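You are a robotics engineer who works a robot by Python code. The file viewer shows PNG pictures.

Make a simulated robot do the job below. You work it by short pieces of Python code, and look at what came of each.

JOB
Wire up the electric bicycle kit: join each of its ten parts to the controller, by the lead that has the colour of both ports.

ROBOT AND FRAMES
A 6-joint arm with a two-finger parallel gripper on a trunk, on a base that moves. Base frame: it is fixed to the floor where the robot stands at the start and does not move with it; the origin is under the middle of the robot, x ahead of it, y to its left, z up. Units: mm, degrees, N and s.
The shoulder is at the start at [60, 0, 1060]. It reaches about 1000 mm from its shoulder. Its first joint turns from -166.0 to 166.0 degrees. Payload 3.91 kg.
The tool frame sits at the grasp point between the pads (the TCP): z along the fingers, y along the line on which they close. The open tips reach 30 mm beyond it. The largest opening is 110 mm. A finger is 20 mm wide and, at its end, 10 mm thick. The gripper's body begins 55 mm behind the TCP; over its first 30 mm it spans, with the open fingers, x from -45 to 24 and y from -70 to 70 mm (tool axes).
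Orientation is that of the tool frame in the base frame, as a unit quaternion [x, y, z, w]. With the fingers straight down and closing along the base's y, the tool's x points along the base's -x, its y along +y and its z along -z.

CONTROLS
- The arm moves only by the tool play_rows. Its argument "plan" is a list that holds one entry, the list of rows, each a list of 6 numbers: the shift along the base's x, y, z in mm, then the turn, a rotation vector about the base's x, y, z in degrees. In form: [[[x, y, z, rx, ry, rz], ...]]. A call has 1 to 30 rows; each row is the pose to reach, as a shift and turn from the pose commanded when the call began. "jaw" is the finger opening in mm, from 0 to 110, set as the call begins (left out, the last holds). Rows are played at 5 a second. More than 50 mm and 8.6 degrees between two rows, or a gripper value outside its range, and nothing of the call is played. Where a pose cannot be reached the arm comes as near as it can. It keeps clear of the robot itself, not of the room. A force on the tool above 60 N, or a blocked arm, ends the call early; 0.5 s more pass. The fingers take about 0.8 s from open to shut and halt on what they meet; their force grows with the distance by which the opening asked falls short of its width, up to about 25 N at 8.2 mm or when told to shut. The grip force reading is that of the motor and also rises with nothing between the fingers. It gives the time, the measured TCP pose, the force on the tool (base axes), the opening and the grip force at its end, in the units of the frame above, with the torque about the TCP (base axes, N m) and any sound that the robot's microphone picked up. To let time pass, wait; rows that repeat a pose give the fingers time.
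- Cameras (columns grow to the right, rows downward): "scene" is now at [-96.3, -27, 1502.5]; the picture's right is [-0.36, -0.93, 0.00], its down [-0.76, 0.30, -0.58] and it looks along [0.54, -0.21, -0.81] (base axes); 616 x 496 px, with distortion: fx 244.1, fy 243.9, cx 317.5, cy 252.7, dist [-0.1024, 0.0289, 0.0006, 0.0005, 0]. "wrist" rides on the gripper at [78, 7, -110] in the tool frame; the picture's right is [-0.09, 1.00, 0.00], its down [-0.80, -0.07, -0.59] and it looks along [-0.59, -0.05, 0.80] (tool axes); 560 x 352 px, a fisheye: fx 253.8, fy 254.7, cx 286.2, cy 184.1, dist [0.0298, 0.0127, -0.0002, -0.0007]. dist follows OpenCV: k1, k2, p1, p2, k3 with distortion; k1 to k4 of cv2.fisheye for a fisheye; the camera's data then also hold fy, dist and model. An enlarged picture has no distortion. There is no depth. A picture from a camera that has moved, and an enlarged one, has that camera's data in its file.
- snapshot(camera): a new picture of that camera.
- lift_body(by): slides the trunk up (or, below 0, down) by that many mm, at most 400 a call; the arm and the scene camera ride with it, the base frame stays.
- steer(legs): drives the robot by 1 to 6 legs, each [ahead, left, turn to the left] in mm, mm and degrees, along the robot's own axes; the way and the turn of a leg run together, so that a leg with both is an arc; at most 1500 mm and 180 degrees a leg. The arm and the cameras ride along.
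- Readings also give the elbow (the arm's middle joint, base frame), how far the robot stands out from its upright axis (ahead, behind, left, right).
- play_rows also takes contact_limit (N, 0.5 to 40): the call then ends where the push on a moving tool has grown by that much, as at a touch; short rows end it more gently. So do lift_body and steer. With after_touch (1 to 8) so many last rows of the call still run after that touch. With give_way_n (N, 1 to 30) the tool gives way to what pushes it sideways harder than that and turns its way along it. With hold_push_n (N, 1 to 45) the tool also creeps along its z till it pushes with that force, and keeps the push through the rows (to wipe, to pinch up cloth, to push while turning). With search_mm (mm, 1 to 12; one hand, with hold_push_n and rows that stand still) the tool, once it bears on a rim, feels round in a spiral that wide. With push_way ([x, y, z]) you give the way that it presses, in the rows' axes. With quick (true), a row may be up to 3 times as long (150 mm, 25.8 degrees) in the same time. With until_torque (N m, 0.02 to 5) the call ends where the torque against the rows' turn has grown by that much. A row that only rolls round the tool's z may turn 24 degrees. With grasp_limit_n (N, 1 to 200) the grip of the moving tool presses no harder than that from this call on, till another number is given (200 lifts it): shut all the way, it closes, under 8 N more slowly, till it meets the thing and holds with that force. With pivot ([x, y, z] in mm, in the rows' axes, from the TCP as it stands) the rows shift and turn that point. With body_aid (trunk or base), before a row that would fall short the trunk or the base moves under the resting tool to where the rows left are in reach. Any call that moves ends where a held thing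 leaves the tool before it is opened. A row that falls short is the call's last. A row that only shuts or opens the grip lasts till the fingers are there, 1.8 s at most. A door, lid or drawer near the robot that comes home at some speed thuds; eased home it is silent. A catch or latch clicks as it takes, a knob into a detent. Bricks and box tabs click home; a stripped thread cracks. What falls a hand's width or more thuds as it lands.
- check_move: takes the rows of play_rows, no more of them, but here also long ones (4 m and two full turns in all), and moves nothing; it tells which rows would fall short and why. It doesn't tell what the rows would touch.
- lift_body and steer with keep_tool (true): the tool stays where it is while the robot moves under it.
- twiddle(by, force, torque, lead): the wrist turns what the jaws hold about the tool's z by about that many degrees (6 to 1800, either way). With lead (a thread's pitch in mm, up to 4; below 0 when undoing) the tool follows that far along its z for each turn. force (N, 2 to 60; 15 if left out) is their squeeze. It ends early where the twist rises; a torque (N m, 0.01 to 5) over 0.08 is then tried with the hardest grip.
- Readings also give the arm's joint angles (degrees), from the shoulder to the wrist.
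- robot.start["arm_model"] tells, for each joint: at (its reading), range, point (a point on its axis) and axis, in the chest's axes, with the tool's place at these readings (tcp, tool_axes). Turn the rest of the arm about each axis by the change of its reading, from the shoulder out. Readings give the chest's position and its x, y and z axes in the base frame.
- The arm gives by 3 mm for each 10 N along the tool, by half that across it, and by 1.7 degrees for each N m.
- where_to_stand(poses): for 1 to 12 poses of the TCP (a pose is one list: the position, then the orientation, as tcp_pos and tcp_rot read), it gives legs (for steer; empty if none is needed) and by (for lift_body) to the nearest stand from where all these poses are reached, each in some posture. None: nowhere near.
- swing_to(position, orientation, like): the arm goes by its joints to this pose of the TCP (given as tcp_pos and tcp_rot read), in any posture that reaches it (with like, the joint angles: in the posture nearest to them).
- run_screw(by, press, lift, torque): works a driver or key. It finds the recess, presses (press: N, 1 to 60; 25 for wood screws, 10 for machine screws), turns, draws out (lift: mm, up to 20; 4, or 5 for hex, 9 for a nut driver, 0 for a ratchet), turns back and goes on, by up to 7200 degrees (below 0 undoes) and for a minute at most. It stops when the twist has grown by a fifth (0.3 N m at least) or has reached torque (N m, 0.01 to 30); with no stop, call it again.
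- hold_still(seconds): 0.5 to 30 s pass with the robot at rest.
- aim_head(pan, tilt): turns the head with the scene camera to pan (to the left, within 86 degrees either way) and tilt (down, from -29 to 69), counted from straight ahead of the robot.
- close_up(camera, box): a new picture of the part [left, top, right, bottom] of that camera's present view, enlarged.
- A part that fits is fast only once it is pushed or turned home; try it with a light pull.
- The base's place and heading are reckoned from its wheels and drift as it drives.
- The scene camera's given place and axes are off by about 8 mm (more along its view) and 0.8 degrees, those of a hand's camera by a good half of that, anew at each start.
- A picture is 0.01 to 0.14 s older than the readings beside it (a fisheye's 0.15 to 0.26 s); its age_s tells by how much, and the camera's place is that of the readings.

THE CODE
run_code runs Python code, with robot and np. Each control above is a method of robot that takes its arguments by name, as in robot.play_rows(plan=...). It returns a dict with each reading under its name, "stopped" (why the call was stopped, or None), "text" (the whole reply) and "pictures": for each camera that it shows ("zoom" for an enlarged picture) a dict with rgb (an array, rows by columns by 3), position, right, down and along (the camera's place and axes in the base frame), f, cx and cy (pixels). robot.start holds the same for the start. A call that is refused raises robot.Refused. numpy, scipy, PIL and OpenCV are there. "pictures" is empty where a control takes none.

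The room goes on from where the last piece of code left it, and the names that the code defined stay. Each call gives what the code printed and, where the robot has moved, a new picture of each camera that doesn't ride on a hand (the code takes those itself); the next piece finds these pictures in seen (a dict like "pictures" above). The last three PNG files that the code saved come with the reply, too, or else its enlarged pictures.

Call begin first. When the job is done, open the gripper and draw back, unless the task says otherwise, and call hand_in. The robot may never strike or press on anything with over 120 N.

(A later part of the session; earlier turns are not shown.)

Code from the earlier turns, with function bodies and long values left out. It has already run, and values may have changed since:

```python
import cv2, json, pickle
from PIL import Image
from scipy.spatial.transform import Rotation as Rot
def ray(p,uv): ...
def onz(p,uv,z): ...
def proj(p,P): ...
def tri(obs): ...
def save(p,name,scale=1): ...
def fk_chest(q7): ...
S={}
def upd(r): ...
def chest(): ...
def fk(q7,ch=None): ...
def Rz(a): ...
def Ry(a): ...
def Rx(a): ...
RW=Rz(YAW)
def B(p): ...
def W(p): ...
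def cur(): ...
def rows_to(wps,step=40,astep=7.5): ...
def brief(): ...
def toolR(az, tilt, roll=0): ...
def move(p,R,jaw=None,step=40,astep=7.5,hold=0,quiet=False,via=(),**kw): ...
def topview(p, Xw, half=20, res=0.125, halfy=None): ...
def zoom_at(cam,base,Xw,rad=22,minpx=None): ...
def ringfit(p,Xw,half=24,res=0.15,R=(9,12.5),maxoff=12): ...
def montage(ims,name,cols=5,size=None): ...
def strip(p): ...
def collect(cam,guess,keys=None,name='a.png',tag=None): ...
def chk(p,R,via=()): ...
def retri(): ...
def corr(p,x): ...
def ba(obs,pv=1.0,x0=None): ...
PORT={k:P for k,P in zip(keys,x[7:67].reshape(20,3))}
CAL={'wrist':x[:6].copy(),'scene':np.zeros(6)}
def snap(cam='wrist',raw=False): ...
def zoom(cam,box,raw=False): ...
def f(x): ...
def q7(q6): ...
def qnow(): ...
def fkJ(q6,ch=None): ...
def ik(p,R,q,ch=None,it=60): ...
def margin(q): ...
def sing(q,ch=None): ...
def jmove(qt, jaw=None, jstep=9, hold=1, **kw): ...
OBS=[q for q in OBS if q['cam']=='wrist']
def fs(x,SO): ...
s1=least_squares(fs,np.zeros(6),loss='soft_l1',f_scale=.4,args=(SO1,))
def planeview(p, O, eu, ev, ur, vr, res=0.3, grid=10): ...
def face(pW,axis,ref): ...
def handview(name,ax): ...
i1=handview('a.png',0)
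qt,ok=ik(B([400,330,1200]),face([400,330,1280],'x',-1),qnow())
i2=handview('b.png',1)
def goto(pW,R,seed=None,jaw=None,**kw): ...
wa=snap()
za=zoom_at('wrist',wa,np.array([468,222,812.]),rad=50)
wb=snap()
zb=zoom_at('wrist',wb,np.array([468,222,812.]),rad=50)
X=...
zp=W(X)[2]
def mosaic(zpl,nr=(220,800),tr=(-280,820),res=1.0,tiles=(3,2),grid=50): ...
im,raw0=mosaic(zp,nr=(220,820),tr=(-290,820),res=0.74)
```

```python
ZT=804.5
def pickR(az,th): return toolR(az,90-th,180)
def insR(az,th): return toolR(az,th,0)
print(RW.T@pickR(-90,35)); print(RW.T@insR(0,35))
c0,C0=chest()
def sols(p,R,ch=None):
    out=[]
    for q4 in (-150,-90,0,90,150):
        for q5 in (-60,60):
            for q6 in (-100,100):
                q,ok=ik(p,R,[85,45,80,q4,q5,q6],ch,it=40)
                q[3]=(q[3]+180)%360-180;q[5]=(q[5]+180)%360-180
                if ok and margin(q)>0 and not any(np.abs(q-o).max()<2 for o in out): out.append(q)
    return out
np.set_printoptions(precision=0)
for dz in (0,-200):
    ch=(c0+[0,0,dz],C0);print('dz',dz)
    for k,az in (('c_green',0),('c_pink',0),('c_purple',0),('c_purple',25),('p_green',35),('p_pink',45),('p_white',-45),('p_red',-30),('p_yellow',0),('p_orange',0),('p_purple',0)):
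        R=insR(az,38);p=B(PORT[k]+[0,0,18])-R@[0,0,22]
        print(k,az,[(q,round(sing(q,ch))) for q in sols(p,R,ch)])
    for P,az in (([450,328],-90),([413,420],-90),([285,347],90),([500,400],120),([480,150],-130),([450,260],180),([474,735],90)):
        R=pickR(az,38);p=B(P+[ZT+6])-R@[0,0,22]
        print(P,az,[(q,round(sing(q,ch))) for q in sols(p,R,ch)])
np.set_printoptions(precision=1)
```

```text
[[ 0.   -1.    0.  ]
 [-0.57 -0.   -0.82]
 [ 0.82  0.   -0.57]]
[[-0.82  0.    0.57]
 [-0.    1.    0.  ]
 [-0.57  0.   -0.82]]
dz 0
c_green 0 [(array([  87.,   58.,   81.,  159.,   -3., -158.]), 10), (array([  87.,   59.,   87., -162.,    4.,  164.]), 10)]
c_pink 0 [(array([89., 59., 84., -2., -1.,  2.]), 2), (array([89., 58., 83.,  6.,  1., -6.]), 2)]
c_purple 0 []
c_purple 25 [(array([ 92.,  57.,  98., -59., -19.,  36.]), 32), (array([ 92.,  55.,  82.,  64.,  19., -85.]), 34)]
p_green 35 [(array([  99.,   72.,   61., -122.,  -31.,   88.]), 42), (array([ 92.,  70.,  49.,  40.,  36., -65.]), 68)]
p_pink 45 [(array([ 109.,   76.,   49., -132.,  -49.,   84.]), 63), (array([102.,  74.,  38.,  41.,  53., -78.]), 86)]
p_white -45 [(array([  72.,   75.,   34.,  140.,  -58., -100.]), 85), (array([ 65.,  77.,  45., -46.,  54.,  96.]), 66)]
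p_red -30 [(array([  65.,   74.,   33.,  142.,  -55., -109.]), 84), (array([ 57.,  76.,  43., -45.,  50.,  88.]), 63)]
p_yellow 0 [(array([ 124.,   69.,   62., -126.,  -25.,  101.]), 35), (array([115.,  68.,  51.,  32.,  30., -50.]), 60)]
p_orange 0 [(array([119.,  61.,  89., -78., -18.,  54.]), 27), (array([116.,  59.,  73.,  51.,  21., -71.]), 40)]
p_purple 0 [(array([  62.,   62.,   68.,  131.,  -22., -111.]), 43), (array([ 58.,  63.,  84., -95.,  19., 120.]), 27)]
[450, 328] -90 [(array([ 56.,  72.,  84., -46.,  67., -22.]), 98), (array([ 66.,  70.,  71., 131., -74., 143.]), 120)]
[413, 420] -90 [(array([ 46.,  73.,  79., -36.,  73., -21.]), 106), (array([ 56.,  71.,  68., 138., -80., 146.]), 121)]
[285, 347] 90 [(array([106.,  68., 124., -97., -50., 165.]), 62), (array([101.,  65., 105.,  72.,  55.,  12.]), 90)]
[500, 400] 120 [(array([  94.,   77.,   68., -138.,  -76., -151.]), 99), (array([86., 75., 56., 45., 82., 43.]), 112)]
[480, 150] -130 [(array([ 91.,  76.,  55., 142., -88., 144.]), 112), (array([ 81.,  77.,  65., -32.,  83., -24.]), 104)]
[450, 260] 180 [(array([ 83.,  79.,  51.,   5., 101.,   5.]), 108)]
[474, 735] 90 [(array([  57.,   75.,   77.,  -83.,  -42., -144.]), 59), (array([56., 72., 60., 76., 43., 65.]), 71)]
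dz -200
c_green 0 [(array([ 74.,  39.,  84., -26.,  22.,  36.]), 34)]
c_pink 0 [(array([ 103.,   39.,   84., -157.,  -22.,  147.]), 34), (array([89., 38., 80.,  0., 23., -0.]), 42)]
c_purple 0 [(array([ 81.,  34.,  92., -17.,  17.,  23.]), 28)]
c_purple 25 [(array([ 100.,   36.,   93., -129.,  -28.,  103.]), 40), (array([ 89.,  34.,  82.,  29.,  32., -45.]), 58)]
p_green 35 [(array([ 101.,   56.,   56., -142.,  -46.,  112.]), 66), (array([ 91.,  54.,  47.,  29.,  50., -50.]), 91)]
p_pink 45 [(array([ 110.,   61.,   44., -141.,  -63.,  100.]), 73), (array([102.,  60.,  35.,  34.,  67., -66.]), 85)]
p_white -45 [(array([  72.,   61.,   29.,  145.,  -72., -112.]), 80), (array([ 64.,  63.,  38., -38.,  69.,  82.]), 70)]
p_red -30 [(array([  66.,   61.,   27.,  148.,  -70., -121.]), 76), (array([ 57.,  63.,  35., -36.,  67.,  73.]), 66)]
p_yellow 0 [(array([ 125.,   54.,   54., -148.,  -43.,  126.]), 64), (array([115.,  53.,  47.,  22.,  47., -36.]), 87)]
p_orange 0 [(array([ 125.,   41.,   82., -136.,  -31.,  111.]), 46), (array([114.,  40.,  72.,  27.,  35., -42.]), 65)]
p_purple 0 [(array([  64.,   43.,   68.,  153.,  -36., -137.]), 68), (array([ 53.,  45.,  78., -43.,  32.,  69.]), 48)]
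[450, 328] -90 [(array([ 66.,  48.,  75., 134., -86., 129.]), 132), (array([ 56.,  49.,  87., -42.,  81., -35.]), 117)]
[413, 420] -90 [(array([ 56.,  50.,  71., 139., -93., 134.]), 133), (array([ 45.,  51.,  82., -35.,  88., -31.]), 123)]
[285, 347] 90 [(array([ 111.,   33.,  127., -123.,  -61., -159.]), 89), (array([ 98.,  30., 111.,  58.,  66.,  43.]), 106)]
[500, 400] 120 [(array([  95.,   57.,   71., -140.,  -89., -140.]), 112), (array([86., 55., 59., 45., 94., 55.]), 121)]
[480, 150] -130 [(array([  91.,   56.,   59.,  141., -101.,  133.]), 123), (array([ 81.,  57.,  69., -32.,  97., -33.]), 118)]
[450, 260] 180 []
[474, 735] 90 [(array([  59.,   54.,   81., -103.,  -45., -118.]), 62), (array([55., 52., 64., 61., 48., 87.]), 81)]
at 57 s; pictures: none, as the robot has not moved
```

```python
goto([380,560,1220],toolR(0,0,0))
r=upd(robot.lift_body(by=-180));brief()
r=upd(robot.aim_head(pan=-80,tilt=46))
from scipy.optimize import minimize
def dirv(az,el=0): return np.array([np.cos(np.radians(az))*np.cos(np.radians(el)),np.sin(np.radians(az))*np.cos(np.radians(el)),np.sin(np.radians(el))])
def plug_parts(F,d):
    # F: middle of the body's front face, d: toward the tip (table frame)
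    a=np.cross(d,[0,0,1.]) if abs(d[2])<.9 else np.cross(d,[1.,0,0]);a/=np.linalg.norm(a);b=np.cross(a,d)
    th=np.radians(np.arange(16)*22.5+22.5);ring=np.outer(np.cos(th),a)+np.outer(np.sin(th),b)
    def seg(s0,r0,s1,r1): return np.r_[F-d*s0+ring*r0,F-d*s1+ring*r1]
    return [seg(0,6.25,26,6.25),seg(26,4.1,36,2.6),np.r_[seg(0,2.5,-6,2.5),seg(-7.3,1.7,-8.2,.3)]]
def sil(p,F,d,parts=(0,1),ss=1,box=None):
    H,Wd=p['rgb'].shape[:2];m=np.zeros((H,Wd),np.uint8);PP=plug_parts(F,d)
    for i in parts:
        uv=proj(p,B(PP[i]));h=cv2.convexHull((uv*16).round().astype(np.int32))
        cv2.fillConvexPoly(m,h,255,cv2.LINE_AA,4)
    return m
COL={'red':(205,40,40),'pink':(240,160,205),'green':(55,180,70),'orange':(245,140,55),'white':(235,232,228),'blue':(50,105,230),'purple':(150,70,210),'teal':(35,180,170),'brown':(125,78,52),'yellow':(240,215,45)}
def chroma(a):
    a=np.asarray(a,np.float32)+6;return a[...,[0,2]]/a.sum(-1,keepdims=True)
def colmask(p,col,F,d):
    im=cv2.GaussianBlur(p['rgb'],(0,0),0.8);ch=chroma(im);m=sil(p,F,d,(0,))>128
    near=cv2.dilate(m.astype(np.uint8),np.ones((15,15),np.uint8),iterations=3)>0
    ref=chroma(COL[col]);ring=near&~(cv2.dilate(m.astype(np.uint8),np.ones((15,15),np.uint8))>0)
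    bg=np.median(ch[ring],axis=0);dd=np.linalg.norm(ch-ref,axis=-1)
    cand=near&(dd<np.percentile(dd[near],100*0.6*m.sum()/near.sum()))
    fg=np.median(ch[cand],axis=0);v=fg-bg;L=np.linalg.norm(v);v/=L
    t=((ch-bg)@v)/L;perp=np.abs((ch-bg)@np.array([-v[1],v[0]]))/L
    return (np.clip((t-0.3)/0.3,0,1)*np.clip((0.75-perp)/0.25,0,1)).astype(np.float32)
def plugfit(views,col,F,az,el=0,free='xya',draw='a.png'):
    F=np.array(F,float);ms=[colmask(p,col,F,dirv(az,el)) for p in views]
    def unpack(x):
        v=dict(zip(free,x));return F+[v.get('x',0),v.get('y',0),v.get('z',0)],az+3*v.get('a',0),el+3*v.get('e',0)
    def cost(x):
        f,a,e_=unpack(x);c=0
        for p,m in zip(views,ms2):
            s_=sil(p,f,dirv(a,e_)).astype(np.float32)/255;c-=(s_*(m-.5)).sum()/p['_n']
        return c
    for p in views: p['_n']=sil(p,F,dirv(az,el)).sum()/255
    x=np.zeros(len(free))
    for bl,st in ((5,2.5),(1,.7)):
        ms2=[cv2.GaussianBlur(m,(0,0),bl) for m in ms]
        s_=minimize(cost,x,method='Nelder-Mead',options=dict(initial_simplex=np.r_[[x],x+np.eye(len(x))*st],xatol=.03,fatol=1e-4,maxfev=400));x=s_.x
    f,a,e_=unpack(x);ims=[overlay(p,f,dirv(a,e_)) for p in views]
    if draw: montage(ims,draw,cols=3)
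    return dict(F=f,az=a,el=e_,score=-2*s_.fun/len(views),ims=ims)
def overlay(p,F,d,color=(0,0,0)):
    im=p['rgb'].copy()
    for P in plug_parts(F,d):
        h=cv2.convexHull((proj(p,B(P))*16).round().astype(np.int32));cv2.polylines(im,[h],True,color,1,cv2.LINE_AA,4)
    return im
np.set_printoptions(precision=2)
f=plugfit([za,zb],'purple',[453,238,810.5],90,free='xyzae');print({k:v for k,v in f.items() if k!='ims'})
CAL['scene']=s1.x
o=collect('scene',PORT,tag='s2',name='b.png');OBS=[q for q in OBS if q['cam']=='wrist']
print(np.array([q['X']-PORT[q['k']] for q in o]).mean(0),np.array([q['X']-PORT[q['k']] for q in o]).std(0))
```

```text
t 58.1 W [ 378.8  558.8 1219.6] F [-0.1  0.9 -0.4] gap 99.9 gf 0.1 q [44.6 26.8 68.  -0.2 85.2 44.8] stop: None
t 60.8 W [ 378.5  560.7 1040.6] F [ 0.1  0.7 -0.2] gap 99.9 gf 0.1 q [44.6 26.9 68.2 -0.2 84.8 44.8] stop: None
{'F': array([453.  , 237.08, 809.83]), 'az': np.float64(91.94260084311303), 'el': np.float64(3.7589355067383745), 'score': np.float64(0.8721918095520713)}
[-0.11  0.24  0.  ] [0.11 0.16 0.  ]
at 62 s; pictures: scene, a.png, b.png
```

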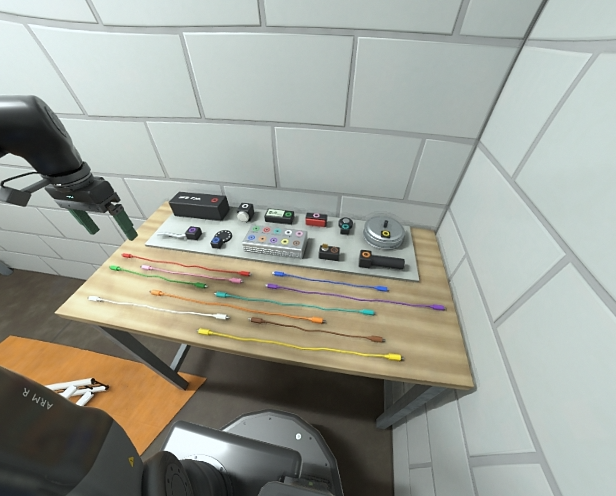

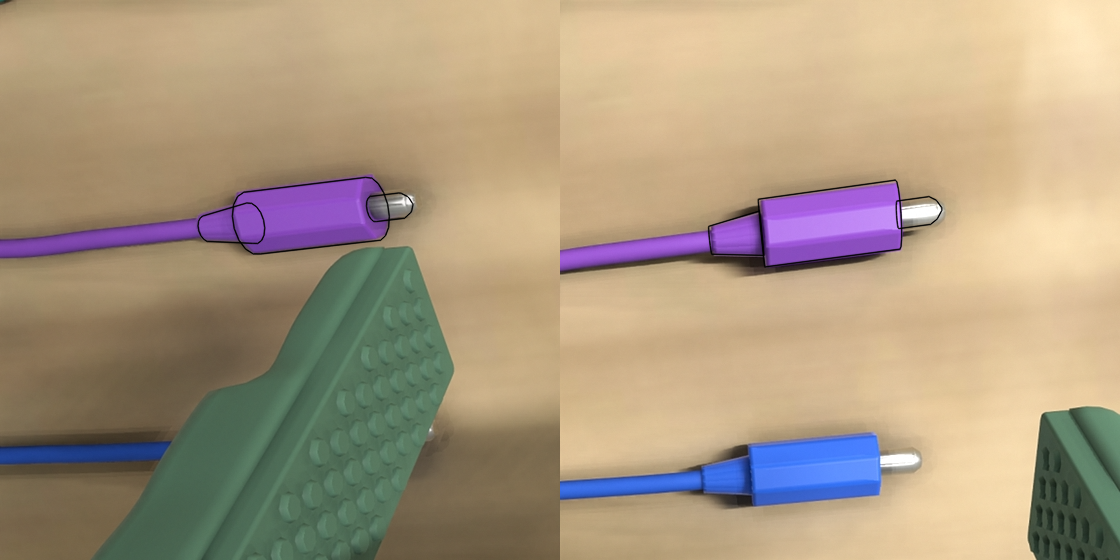

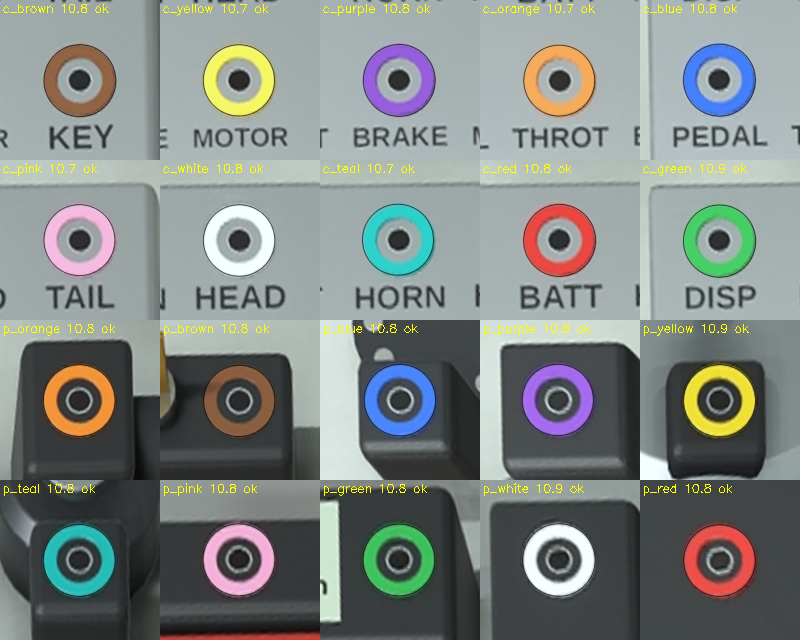

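```python
def RWt(R): return RW.T@R
C1=np.array([-10,0,30.])
def grasp_pose(F,az,th,s1=16,c=1.0,zt=None):
    R=pickR(az,th);P=np.array(F,float)-dirv(az)*s1;P[2]=(ZT if zt is None else zt)+c
    return P-RWt(R)@C1,R
def look(cam,Xw,rad=35):
    b=snap(cam);return zoom_at(cam,b,np.array(Xw,float),rad=rad,minpx=23 if cam=='wrist' else 20)
def show(f): print({k:(round(float(v),2) if np.isscalar(v) else v) for k,v in f.items() if k!='ims'})
zs=look('scene',[450,326,810.5],rad=50)
f=plugfit([zs],'pink',[450,313,ZT+6],-90,draw=None);show(f)
p,R=grasp_pose(f['F'],f['az'],35)
ph=p-RWt(R)[:,2]*30+[0,0,25]
q1,ok=ik(B(ph+[0,0,90]),R,[56,49,87,-42,81,-35]);print(q1,ok)
for s_ in np.linspace(0,1,6): print(W(fkJ(qnow()+(q1-qnow())*s_)[0]))
jmove(q1,jaw=22)
move(ph,R,hold=3)
zw=look('wrist',f['F']-dirv(f['az'])*12)
f2=plugfit([zw],'pink',f['F'],f['az'],draw=None);show(f2)
f3=plugfit([zw,zs],'pink',f['F'],f['az'],free='xyza',draw=None);show(f3)
montage(f['ims']+f2['ims'],'a.png')
```

```text
{'F': array([449.52, 318.92, 810.5 ]), 'az': -88.23, 'el': 0.0, 'score': 0.87}
[ 52.02  41.45  80.31 -42.13  95.84 -43.97] True
[ 380.12  559.07 1039.3 ]
[ 398.1   518.12 1012.06]
[413.16 478.14 991.75]
[426.   440.7  977.58]
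[437.31 407.1  968.47]
[447.68 378.3  963.11]
t 65.2 W [445.47 377.82 963.2 ] F [-0.2  0.1  0.1] gap 22.0 gf 0.2 q [ 52.   41.4  80.1 -41.6  96.1 -44.5] stop: None
t 66.4 W [445.66 381.22 874.2 ] F [-0.1  0.   0. ] gap 22.0 gf 0.2 q [ 51.9  49.   83.5 -41.8  88.  -36.5] stop: None
{'F': array([452.05, 322.96, 810.5 ]), 'az': -87.87, 'el': 0.0, 'score': 0.83}
{'F': array([452.38, 320.87, 806.5 ]), 'az': -87.9, 'el': 0.0, 'score': 0.86}
at 66 s; pictures: scene, a.png
```

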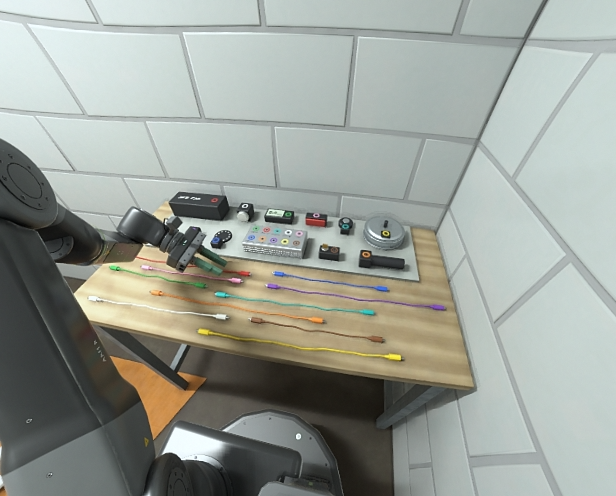

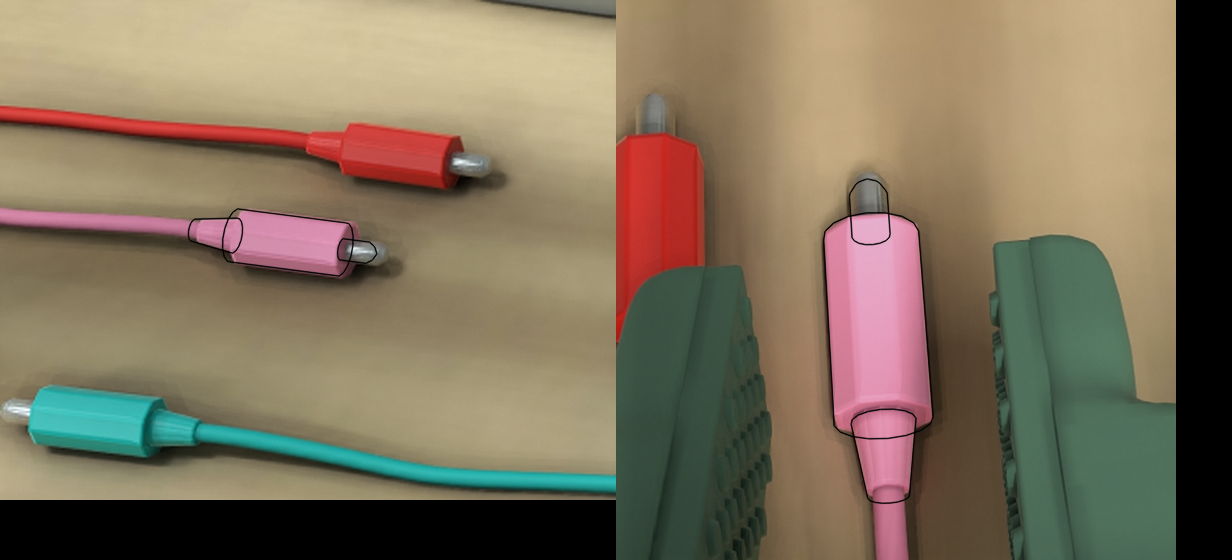

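```python
def sil(p,F,d,parts=(0,1),cut=True):
    H,Wd=p['rgb'].shape[:2];m=np.zeros((H,Wd),np.uint8);PP=plug_parts(F,d)
    def fill(i,v):
        uv=proj(p,B(PP[i]));h=cv2.convexHull((uv*16).round().astype(np.int32));cv2.fillConvexPoly(m,h,v,cv2.LINE_AA,4)
    for i in parts: fill(i,255)
    if cut and (W(p['position'])-F)@d>0: fill(2,0)
    return m
f=plugfit([zs],'pink',[450,316,ZT+6],-88,draw=None);show(f)
f3=plugfit([zw,zs],'pink',f['F'],f['az'],free='xyza',draw=None);show(f3)
montage(f3['ims'],'a.png')
p,R=grasp_pose(f3['F'],f3['az'],35)
move(p+[0,0,12],R,hold=2)
r=move(p+[0,0,-8],R,step=1.5,contact_limit=2.5);print(r['text'])
pc,Rc=cur();print('corner',W(pc+Rc@C1))
zw2=look('wrist',f3['F']-dirv(f3['az'])*12);save(zw2,'b.png')
zs2=look('scene',[450,326,810.5],rad=50);save(zs2,'c.png')
```

```text
{'F': array([449.76, 317.35, 810.5 ]), 'az': -87.77, 'el': 0.0, 'score': 0.91}
{'F': array([452.47, 320.34, 806.24]), 'az': -87.88, 'el': 0.0, 'score': 0.87}
t 67.3 W [452.51 354.57 842.6 ] F [-0.1 -0.6  0.2] gap 22.0 gf 0.0 q [ 54.7  50.9  86.7 -43.9  82.4 -34.8] stop: None
t 70.7 W [452.1  353.64 825.3 ] F [1.  0.1 0.2] gap 22.0 gf 0.1 q [ 54.5  52.8  86.9 -44.3  81.4 -33.3] stop: stopped in row 14: the force on the tool changed by as much as was asked; the commanded pose now lies on the row's line, as far along as the tool got
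t: 70.7
tcp_pos: [549.0, -167.5, 825.3]
tcp_rot: [-0.283, 0.84, -0.149, -0.439]
force: [1.0, 0.1, 0.2]
torque: [-0.03, -0.02, 0.02]
finger_gap: 22.0
grip_force: 0.1
joint angles: [54.5, 52.8, 0.0, 86.9, -44.3, 81.4, -33.3]
elbow: [484.9, 60.0, 1222.1]
joints allow a turn about the tool's z of: [200.0, -130.0]
trunk travel left (down, up): [-337.0, 203.0]
robot x, y, heading: [141.3, 129.5, 34.2]
stands out: [409.0, 280.0, 280.0, 532.0]
chest position: [142.0, 131.1, 921.3]
chest axes: [[0.826, 0.5637, -0.0005], [-0.5637, 0.826, 0.0018], [0.0014, -0.0011, 1.0]]
head pan, tilt: [-80.1, 46.1]
stopped in row 14: the force on the tool changed by as much as was asked; the commanded pose now lies on the row's line, as far along as the tool got
corner [452.91 334.72 799.97]
at 71 s; pictures: scene, a.png, b.png, c.png
```

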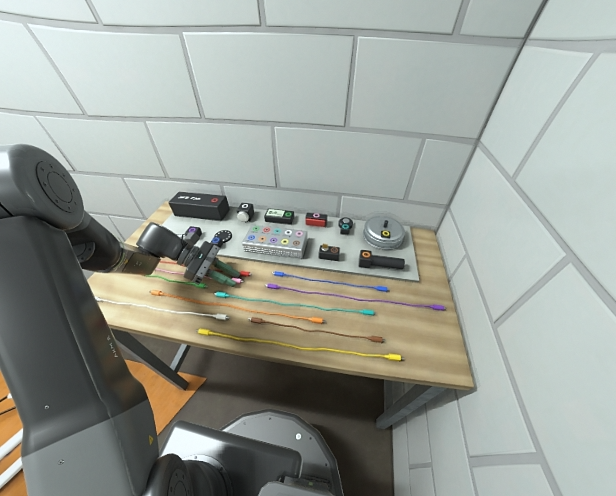

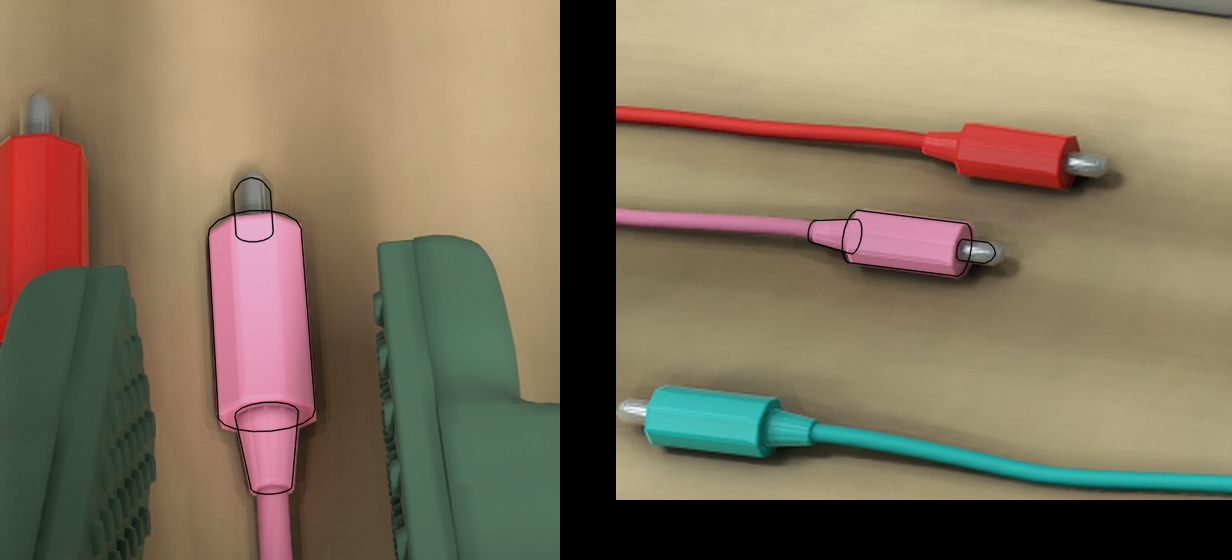

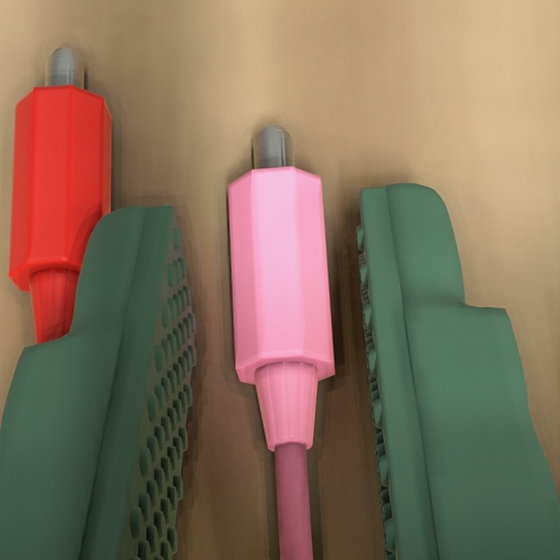

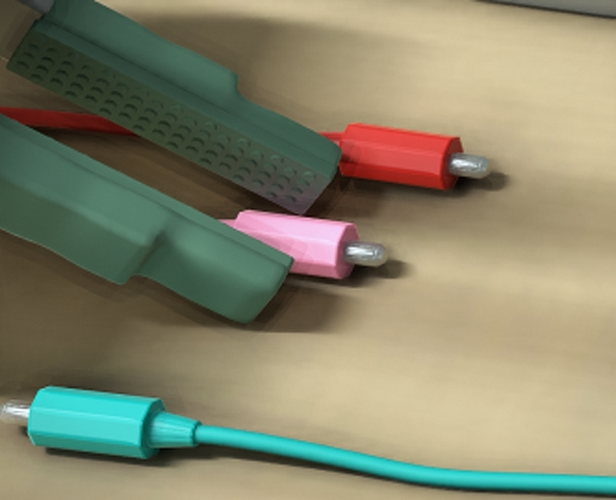

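```python
ZT=800.0
def draw_fingers(im,p,gap,color=(255,255,0)):
    pt,R=p['tcp']
    for sgn in (1,-1):
        L=np.array([[10,0,-10],[10,0,30],[-10,0,30],[-10,0,-10]],float);L[:,1]=sgn*gap/2
        uv=proj(p,pt+L@R.T);cv2.polylines(im,[(uv*16).round().astype(np.int32)],False,color,1,cv2.LINE_AA,4)
    return im
f4=plugfit([zw2],'pink',[452.4,320,806.2],-88,draw=None);show(f4)
f5=plugfit([zs],'pink',[452.4,320,806.2],-88,draw=None);show(f5)
montage([draw_fingers(f4['ims'][0],zw2,22),draw_fingers(zs2['rgb'].copy(),zs2,22)],'a.png')
print(Rc.T@(B(f4['F'])-pc),Rc.T@(B(f5['F'])-pc))
```

```text
{'F': array([452.45, 316.96, 806.2 ]), 'az': -88.07, 'el': 0.0, 'score': 0.69}
{'F': array([452.71, 319.63, 806.2 ]), 'az': -87.72, 'el': 0.0, 'score': 0.92}
[ 5.23  1.16 41.01] [ 3.71  0.79 38.82]
at 71 s; pictures: a.png
```

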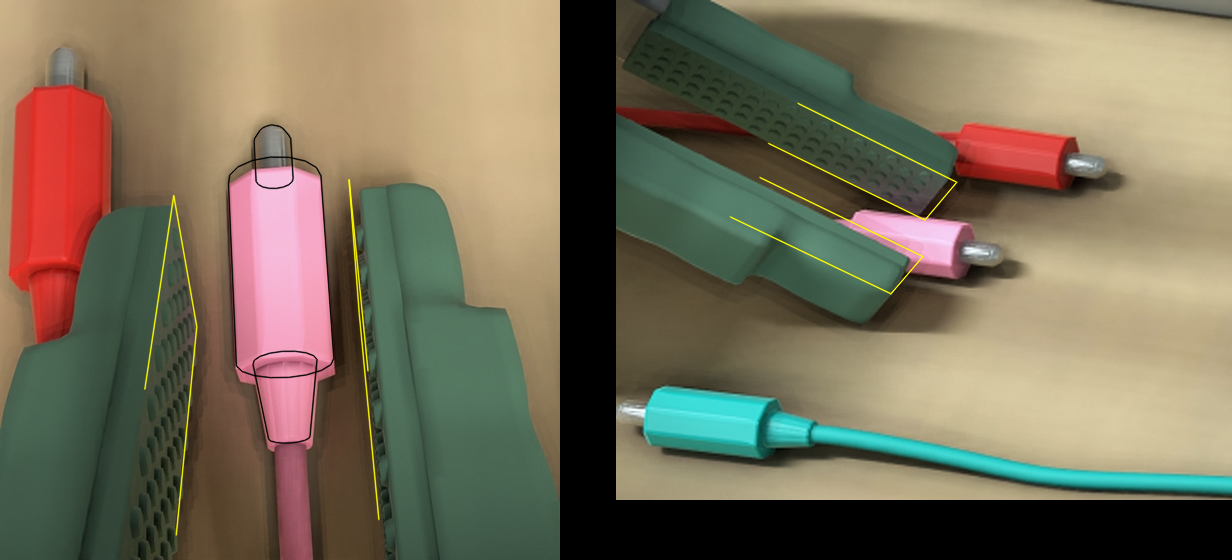

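```python
def plug_parts(F,d,a=None):
    if a is None: a=np.cross(d,[0,0,1.]) if abs(d[2])<.9 else np.cross(d,[1.,0,0])
    a=a-d*(a@d);a=a/np.linalg.norm(a);b=np.cross(a,d)
    def ring(n): th=np.radians((np.arange(n)+.5)*360/n);return np.outer(np.cos(th),a)+np.outer(np.sin(th),b)
    def seg(s0,r0,s1,r1,n=16): return np.r_[F-d*s0+ring(n)*r0,F-d*s1+ring(n)*r1]
    return [seg(0,6.5,26,6.5,8),seg(26,4.2,36,2.7),np.r_[seg(0,2.5,-6.7,2.5),seg(-8.3,1.8,-9,.5)]]
def colmask(p,col,F,d,m=None):
    im=cv2.GaussianBlur(p['rgb'],(0,0),0.8);ch=chroma(im)
    if m is None: m=sil(p,F,d,(0,))>128
    w=int(np.sqrt(m.sum()/2)*.5)|1
    dil=lambda k:cv2.dilate(m.astype(np.uint8),np.ones((k,k),np.uint8))>0
    near=dil(3*w);ring=dil(5*w)&~dil(w)
    ref=chroma(COL[col]);dd=np.linalg.norm(ch-ref,axis=-1)
    cand=near&(dd<np.percentile(dd[near],100*0.6*m.sum()/near.sum()))
    fg=np.median(ch[cand],axis=0)
    X=ch[ring][::7].astype(np.float32)
    _,lab,cen=cv2.kmeans(X,6,None,(3,20,1e-4),2,cv2.KMEANS_PP_CENTERS)
    main=np.linalg.norm(np.median(X,axis=0)-fg)
    cen=[c for c in cen if np.linalg.norm(c-fg)>0.45*main]
    db=np.min([np.linalg.norm(ch-c,axis=-1) for c in cen],axis=0);df=np.linalg.norm(ch-fg,axis=-1)
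    return np.clip((db/(db+df+1e-6)-0.4)/0.2,0,1).astype(np.float32)
f4=plugfit([zw2],'pink',[452.4,320,806.2],-88,draw=None);show(f4)
def jaw(g,n=1,**kw):
    r=upd(robot.play_rows(plan=[[[0,0,0,0,0,0]]*n],jaw=g,**kw));brief();return r
def shift(d,**kw):
    p,R=cur();return move(W(p)+d,R,**kw)
shift([0,0,0.5]);jaw(0,3)
zw3=look('wrist',f4['F']-dirv(f4['az'])*12)
shift([0,0,30],hold=2)
pc,Rc=cur()
zw4=look('wrist',W(pc+Rc@[0,0,30]))
montage([f4['ims'][0],zw3['rgb'],zw4['rgb']],'a.png')
```

```text
{'F': array([452.47, 314.23, 806.2 ]), 'az': -85.69, 'el': 0.0, 'score': 0.21}
t 71.0 W [452.72 353.82 824.4 ] F [-0.2 -0.1 -0.6] gap 22.0 gf 0.1 q [ 54.6  52.8  87.  -44.4  81.3 -33.3] stop: None
t 72.2 W [452.61 354.02 824.7 ] F [0.9 0.3 0.3] gap 11.4 gf 24.9 q [ 54.6  52.7  86.9 -44.3  81.4 -33.3] stop: None
t 73.0 W [453.17 353.26 854.  ] F [-0.4 -0.5 -0.4] gap 11.4 gf 24.9 q [ 54.7  49.9  86.5 -44.1  83.7 -35.7] stop: None
at 73 s; pictures: scene, a.png
```

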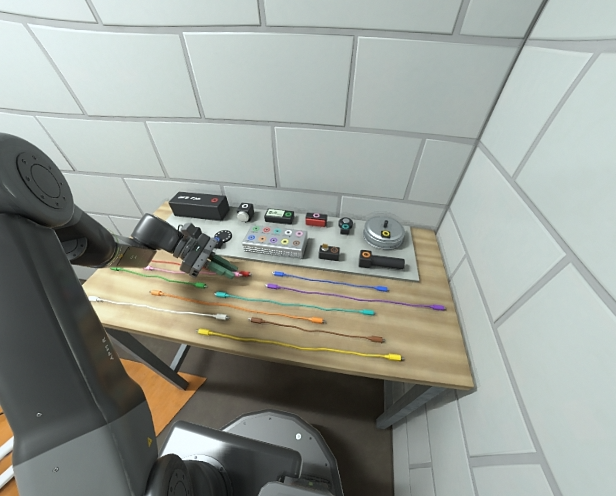

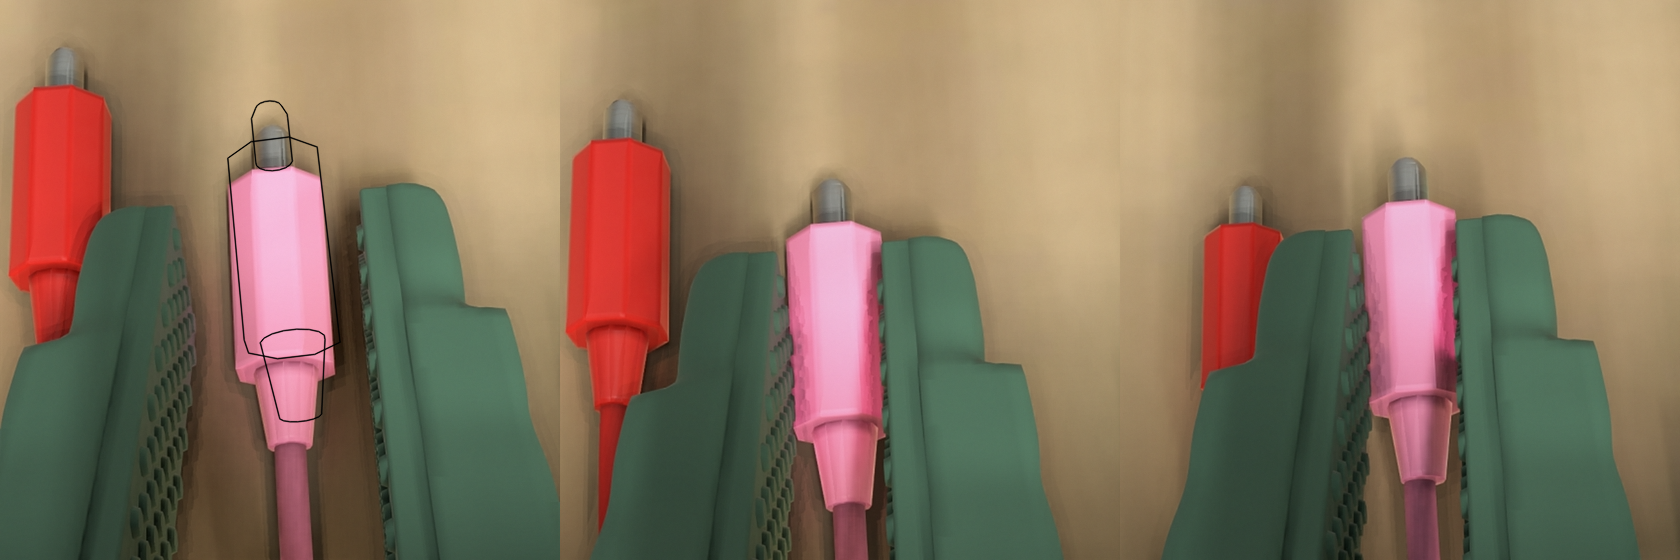

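```python
HS={'pink':(290,352,.10,1,.2),'red':(345,375,.5,1,.2),'purple':(252,295,.25,1,.15),'blue':(203,242,.35,1,.15),'teal':(160,197,.35,1,.15),'green':(100,150,.5,1,.2),'yellow':(44,70,.5,1,.3),'orange':(12,38,.57,1,.5),'brown':(0,27,.35,1,.1),'white':(0,360,0,.17,.45)}
def colmask(p,col,F=None,d=None):
    hsv=cv2.cvtColor(cv2.GaussianBlur(p['rgb'],(0,0),0.8).astype(np.float32)/255,cv2.COLOR_RGB2HSV)
    h0,h1,s0,s1_,v0=HS[col]
    return ((((hsv[...,0]-h0)%360)<=h1-h0)&(hsv[...,1]>=s0)&(hsv[...,1]<=s1_)&(hsv[...,2]>=v0)).astype(np.float32)
f4=plugfit([zw2],'pink',[452.4,320,806.2],-88,draw=None);show(f4)
f5=plugfit([zw3],'pink',[452.4,320,806.2],-88,draw=None);show(f5)
montage(f4['ims']+f5['ims'],'a.png')
p3,R3=zw3['tcp']
HF=R3.T@(B(f5['F'])-p3);HD=R3.T@B(dirv(f5['az']));print(HF,HD)
def plugpose(Fw,R):  # TCP place (table frame) that puts the held plug's front face at Fw
    return np.array(Fw,float)-RWt(R)@HF
def pathq(wps,q=None,n=6):
    q=qnow() if q is None else q;pa,Ra=fkJ(q)[:2];out=[]
    for p,R in wps:
        p=B(p);rv=Rot.from_matrix(R@Ra.T).as_rotvec()
        for i in range(1,n+1):
            q,ok=ik(pa+(p-pa)*i/n,Rot.from_rotvec(rv*i/n).as_matrix()@Ra,q);out.append((q.round(0),ok,round(sing(q)),round(margin(q))))
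        pa,Ra=p,R
    return out
Rv=insR(92,35)
for o in pathq([(plugpose([455,340,890],Rv),Rv)]): print(o)
```

```text
{'F': array([452.34, 318.39, 806.2 ]), 'az': -88.03, 'el': 0.0, 'score': 0.9}
{'F': array([452.54, 319.35, 806.2 ]), 'az': -88.98, 'el': 0.0, 'score': 0.74}
[ 4.58  1.39 39.  ] [0.57 0.02 0.82]
(array([ 58.,  43.,  87., -36.,  75., -43.]), True, 111, 40)
(array([ 62.,  38.,  88., -25.,  68., -53.]), True, 106, 47)
(array([ 68.,  34.,  87., -11.,  63., -65.]), True, 105, 52)
(array([ 74.,  31.,  85.,   5.,  63., -79.]), True, 109, 52)
(array([ 81.,  31.,  82.,  22.,  66., -93.]), True, 118, 49)
(array([  89.,   32.,   80.,   37.,   73., -104.]), True, 126, 42)
at 73 s; pictures: a.png
```

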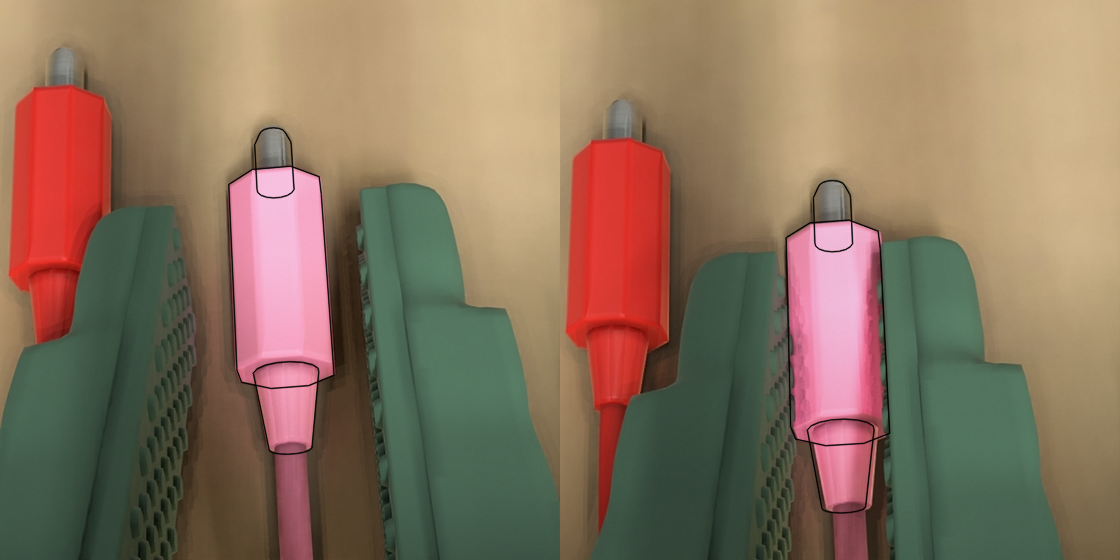

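```python
shift([0,8,25])
r=move(plugpose([455,350,880],Rv),Rv,astep=6,hold=3)
pc,Rc=cur()
zs=look('scene',[455,450,860],rad=190);save(zs,'a.png',1.6)
zs2=look('scene',W(pc+Rc@HF),rad=40)
zw=look('wrist',W(pc+Rc@[0,0,30]))
def handov(p):
    pt,R=p['tcp'];im=p['rgb'].copy()
    for P in plug_parts(W(pt+R@HF),W(R@HD),W(R[:,1])):
        h=cv2.convexHull((proj(p,B(P))*16).round().astype(np.int32));cv2.polylines(im,[h],True,(0,0,0),1,cv2.LINE_AA,4)
    return draw_fingers(im,p,S['finger_gap'])
montage([handov(zs2),handov(zw)],'b.png')
```

```text
t 73.6 W [451.35 361.98 880.4 ] F [ 0.  -0.6 -0.1] gap 11.4 gf 24.9 q [ 53.8  47.9  85.  -43.4  86.6 -37.7] stop: None
t 78.2 W [457.57 330.77 914.7 ] F [-0.5 -0.6 -0.7] gap 11.4 gf 24.7 q [  87.8   33.    80.7   37.6   71.  -104.4] stop: None
at 78 s; pictures: scene, a.png, b.png
```

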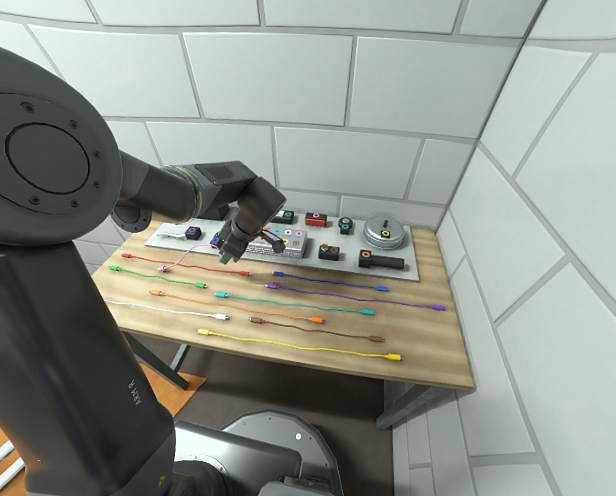

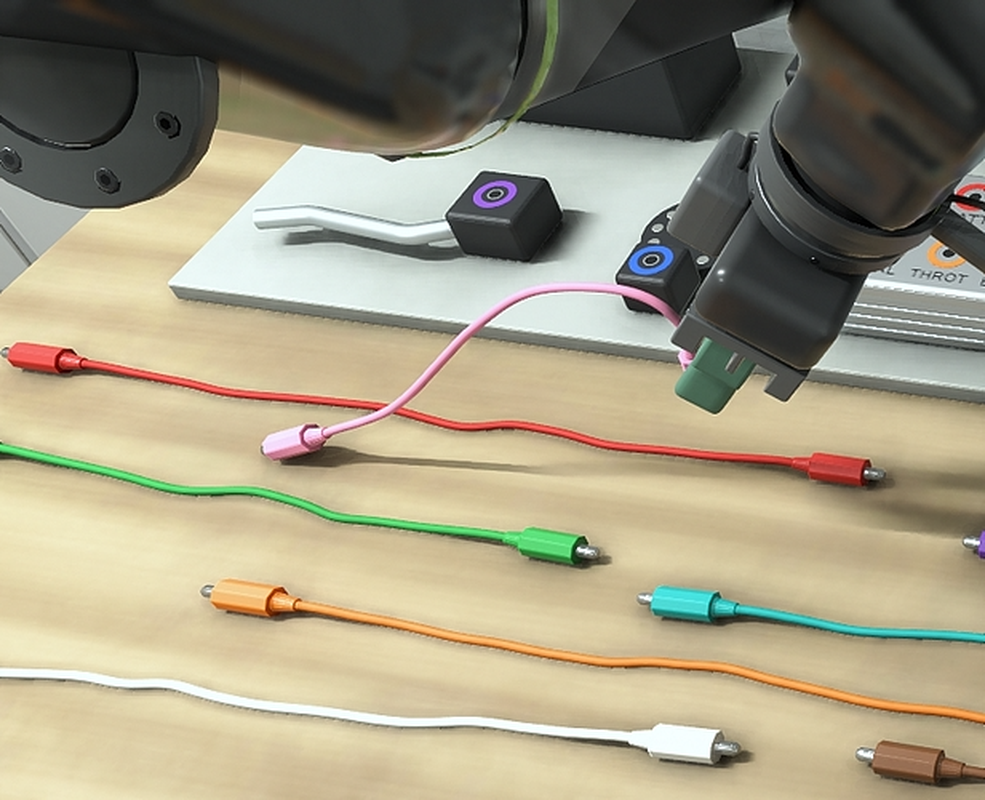

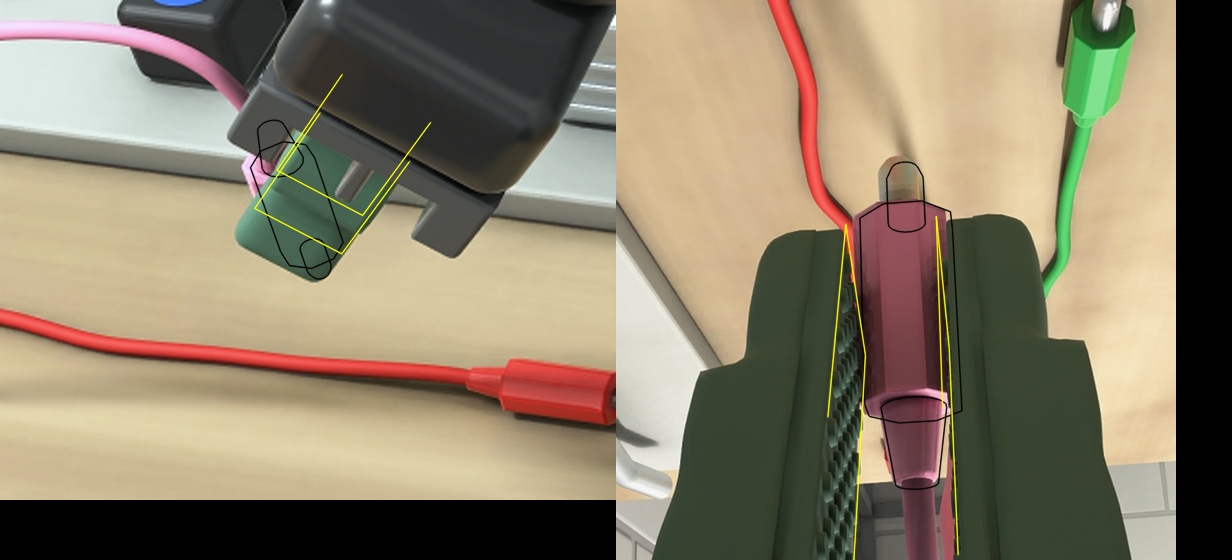

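```python
r=robot.snapshot(camera='wrist');print(r.keys(),r['text'])
def camtool(p):
    pt,R=p['tcp'];M=np.array([p['right'],p['down'],p['along']]).T
    return R.T@(p['position']-pt),R.T@M
np.set_printoptions(precision=3)
seen_t=set()
for o in OBS:
    if o['tag'] not in seen_t:
        seen_t.add(o['tag']);a,M=camtool(o['p']);print(o['tag'],a,Rot.from_matrix(M).as_rotvec(degrees=True))
for p in (za,zb,zw2,zw3,zw4,zw): a,M=camtool(p);print(a,Rot.from_matrix(M).as_rotvec(degrees=True))
print(S['tcp_pos']);r=upd(robot.hold_still(seconds=0.5));print(S['tcp_pos'],S['tcp_rot']);print(camtool(snap(raw=True))[0])
r=upd(robot.hold_still(seconds=0.5));print(S['tcp_pos'],S['tcp_rot']);print(camtool(snap(raw=True))[0])
r=upd(robot.hold_still(seconds=0.5));print(S['tcp_pos'],S['tcp_rot']);print(camtool(snap(raw=True))[0])
np.set_printoptions(precision=2)
```

```text
dict_keys(['stopped', 'text', 'taken', 'pictures']) taken
0 [  77.92     7.349 -109.378] [-27.71  -30.129  91.575]
1 [  77.847    6.4   -110.585] [-27.41  -30.315  91.448]
2 [  79.184    5.244 -109.247] [-27.622 -30.213  91.695]
3 [  78.131    8.3   -109.848] [-27.477 -30.175  91.457]
4 [  79.131    4.887 -110.441] [-27.686 -30.077  91.595]
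5 [  77.564    7.642 -107.896] [-27.592 -30.11   91.554]
[  79.706    7.762 -102.336] [-27.73  -30.395  91.966]
[  81.5      9.227 -103.28 ] [-28.117 -30.589  91.927]
[  79.651    9.564 -103.421] [-28.247 -30.413  92.021]
[  80.438   10.523 -104.371] [-28.165 -30.432  91.879]
[  81.095   10.526 -104.829] [-28.19  -30.398  91.893]
[  80.657    9.806 -104.453] [-28.053 -30.421  91.921]
[533.4, -185.1, 914.7]
[533.4, -185.0, 914.5] [-0.301, 0.904, 0.096, 0.288]
[  78.332    7.052 -110.233]
[533.4, -185.0, 914.5] [-0.301, 0.904, 0.096, 0.288]
[  78.381    6.972 -110.268]
[533.4, -185.0, 914.5] [-0.301, 0.904, 0.096, 0.288]
[  78.381    6.972 -110.268]
at 80 s; pictures: scene
```

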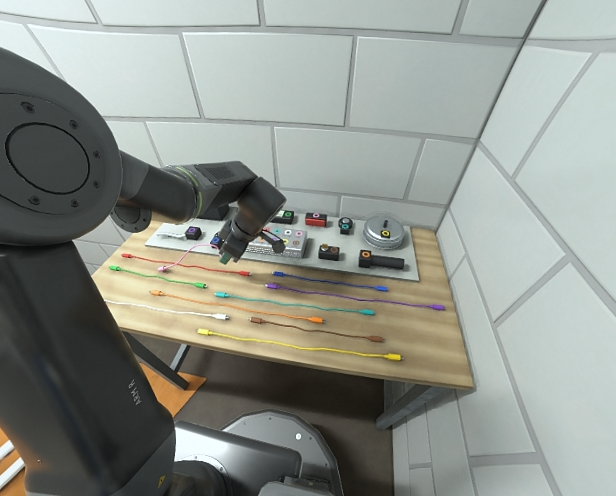

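```python
def settle(s=1.0):
    return upd(robot.hold_still(seconds=s))
def collect_raw(tag,ks=None,name='a.png'):
    sv=CAL['wrist'].copy();CAL['wrist']=np.zeros(6)
    try:
        b=snap();G={k:W(onz(b,proj(corr(b,sv),B(PORT[k])),PORT[k][2])) for k in (ks or PORT)}
        o=collect('wrist',G,tag=tag,name=name)
    finally: CAL['wrist']=sv
    return o
HF[1]=0;HD[1]=0;HD/=np.linalg.norm(HD)
KS=['c_brown','c_purple','c_blue','c_pink','c_teal','c_green','p_orange','p_brown','p_blue','p_purple','p_teal','p_pink','p_white','p_red']
Rv=insR(45,35);move(plugpose([480,345,900],Rv),Rv,astep=6);settle(1.5)
print(len(collect_raw(10,KS)))
Rv=insR(0,25);move(plugpose([490,345,900],Rv),Rv,astep=6);settle(1.5)
print(len(collect_raw(11,KS,'b.png')))
zs=look('scene',[470,400,860],rad=190);save(zs,'c.png',1.6)
```

```text
t 81.7 W [466.86 331.83 934.6 ] F [-0.3  0.8 -0.4] gap 11.4 gf 24.7 q [ 81.8  22.6  93.3  33.1  39.6 -58.9] stop: None
9
t 85.3 W [478.28 347.27 938.2 ] F [0.4 0.1 0.2] gap 11.4 gf 25.0 q [ 67.9  24.   96.3 -14.7  37.2  31.3] stop: None
11
at 87 s; pictures: scene, a.png, b.png, c.png
```

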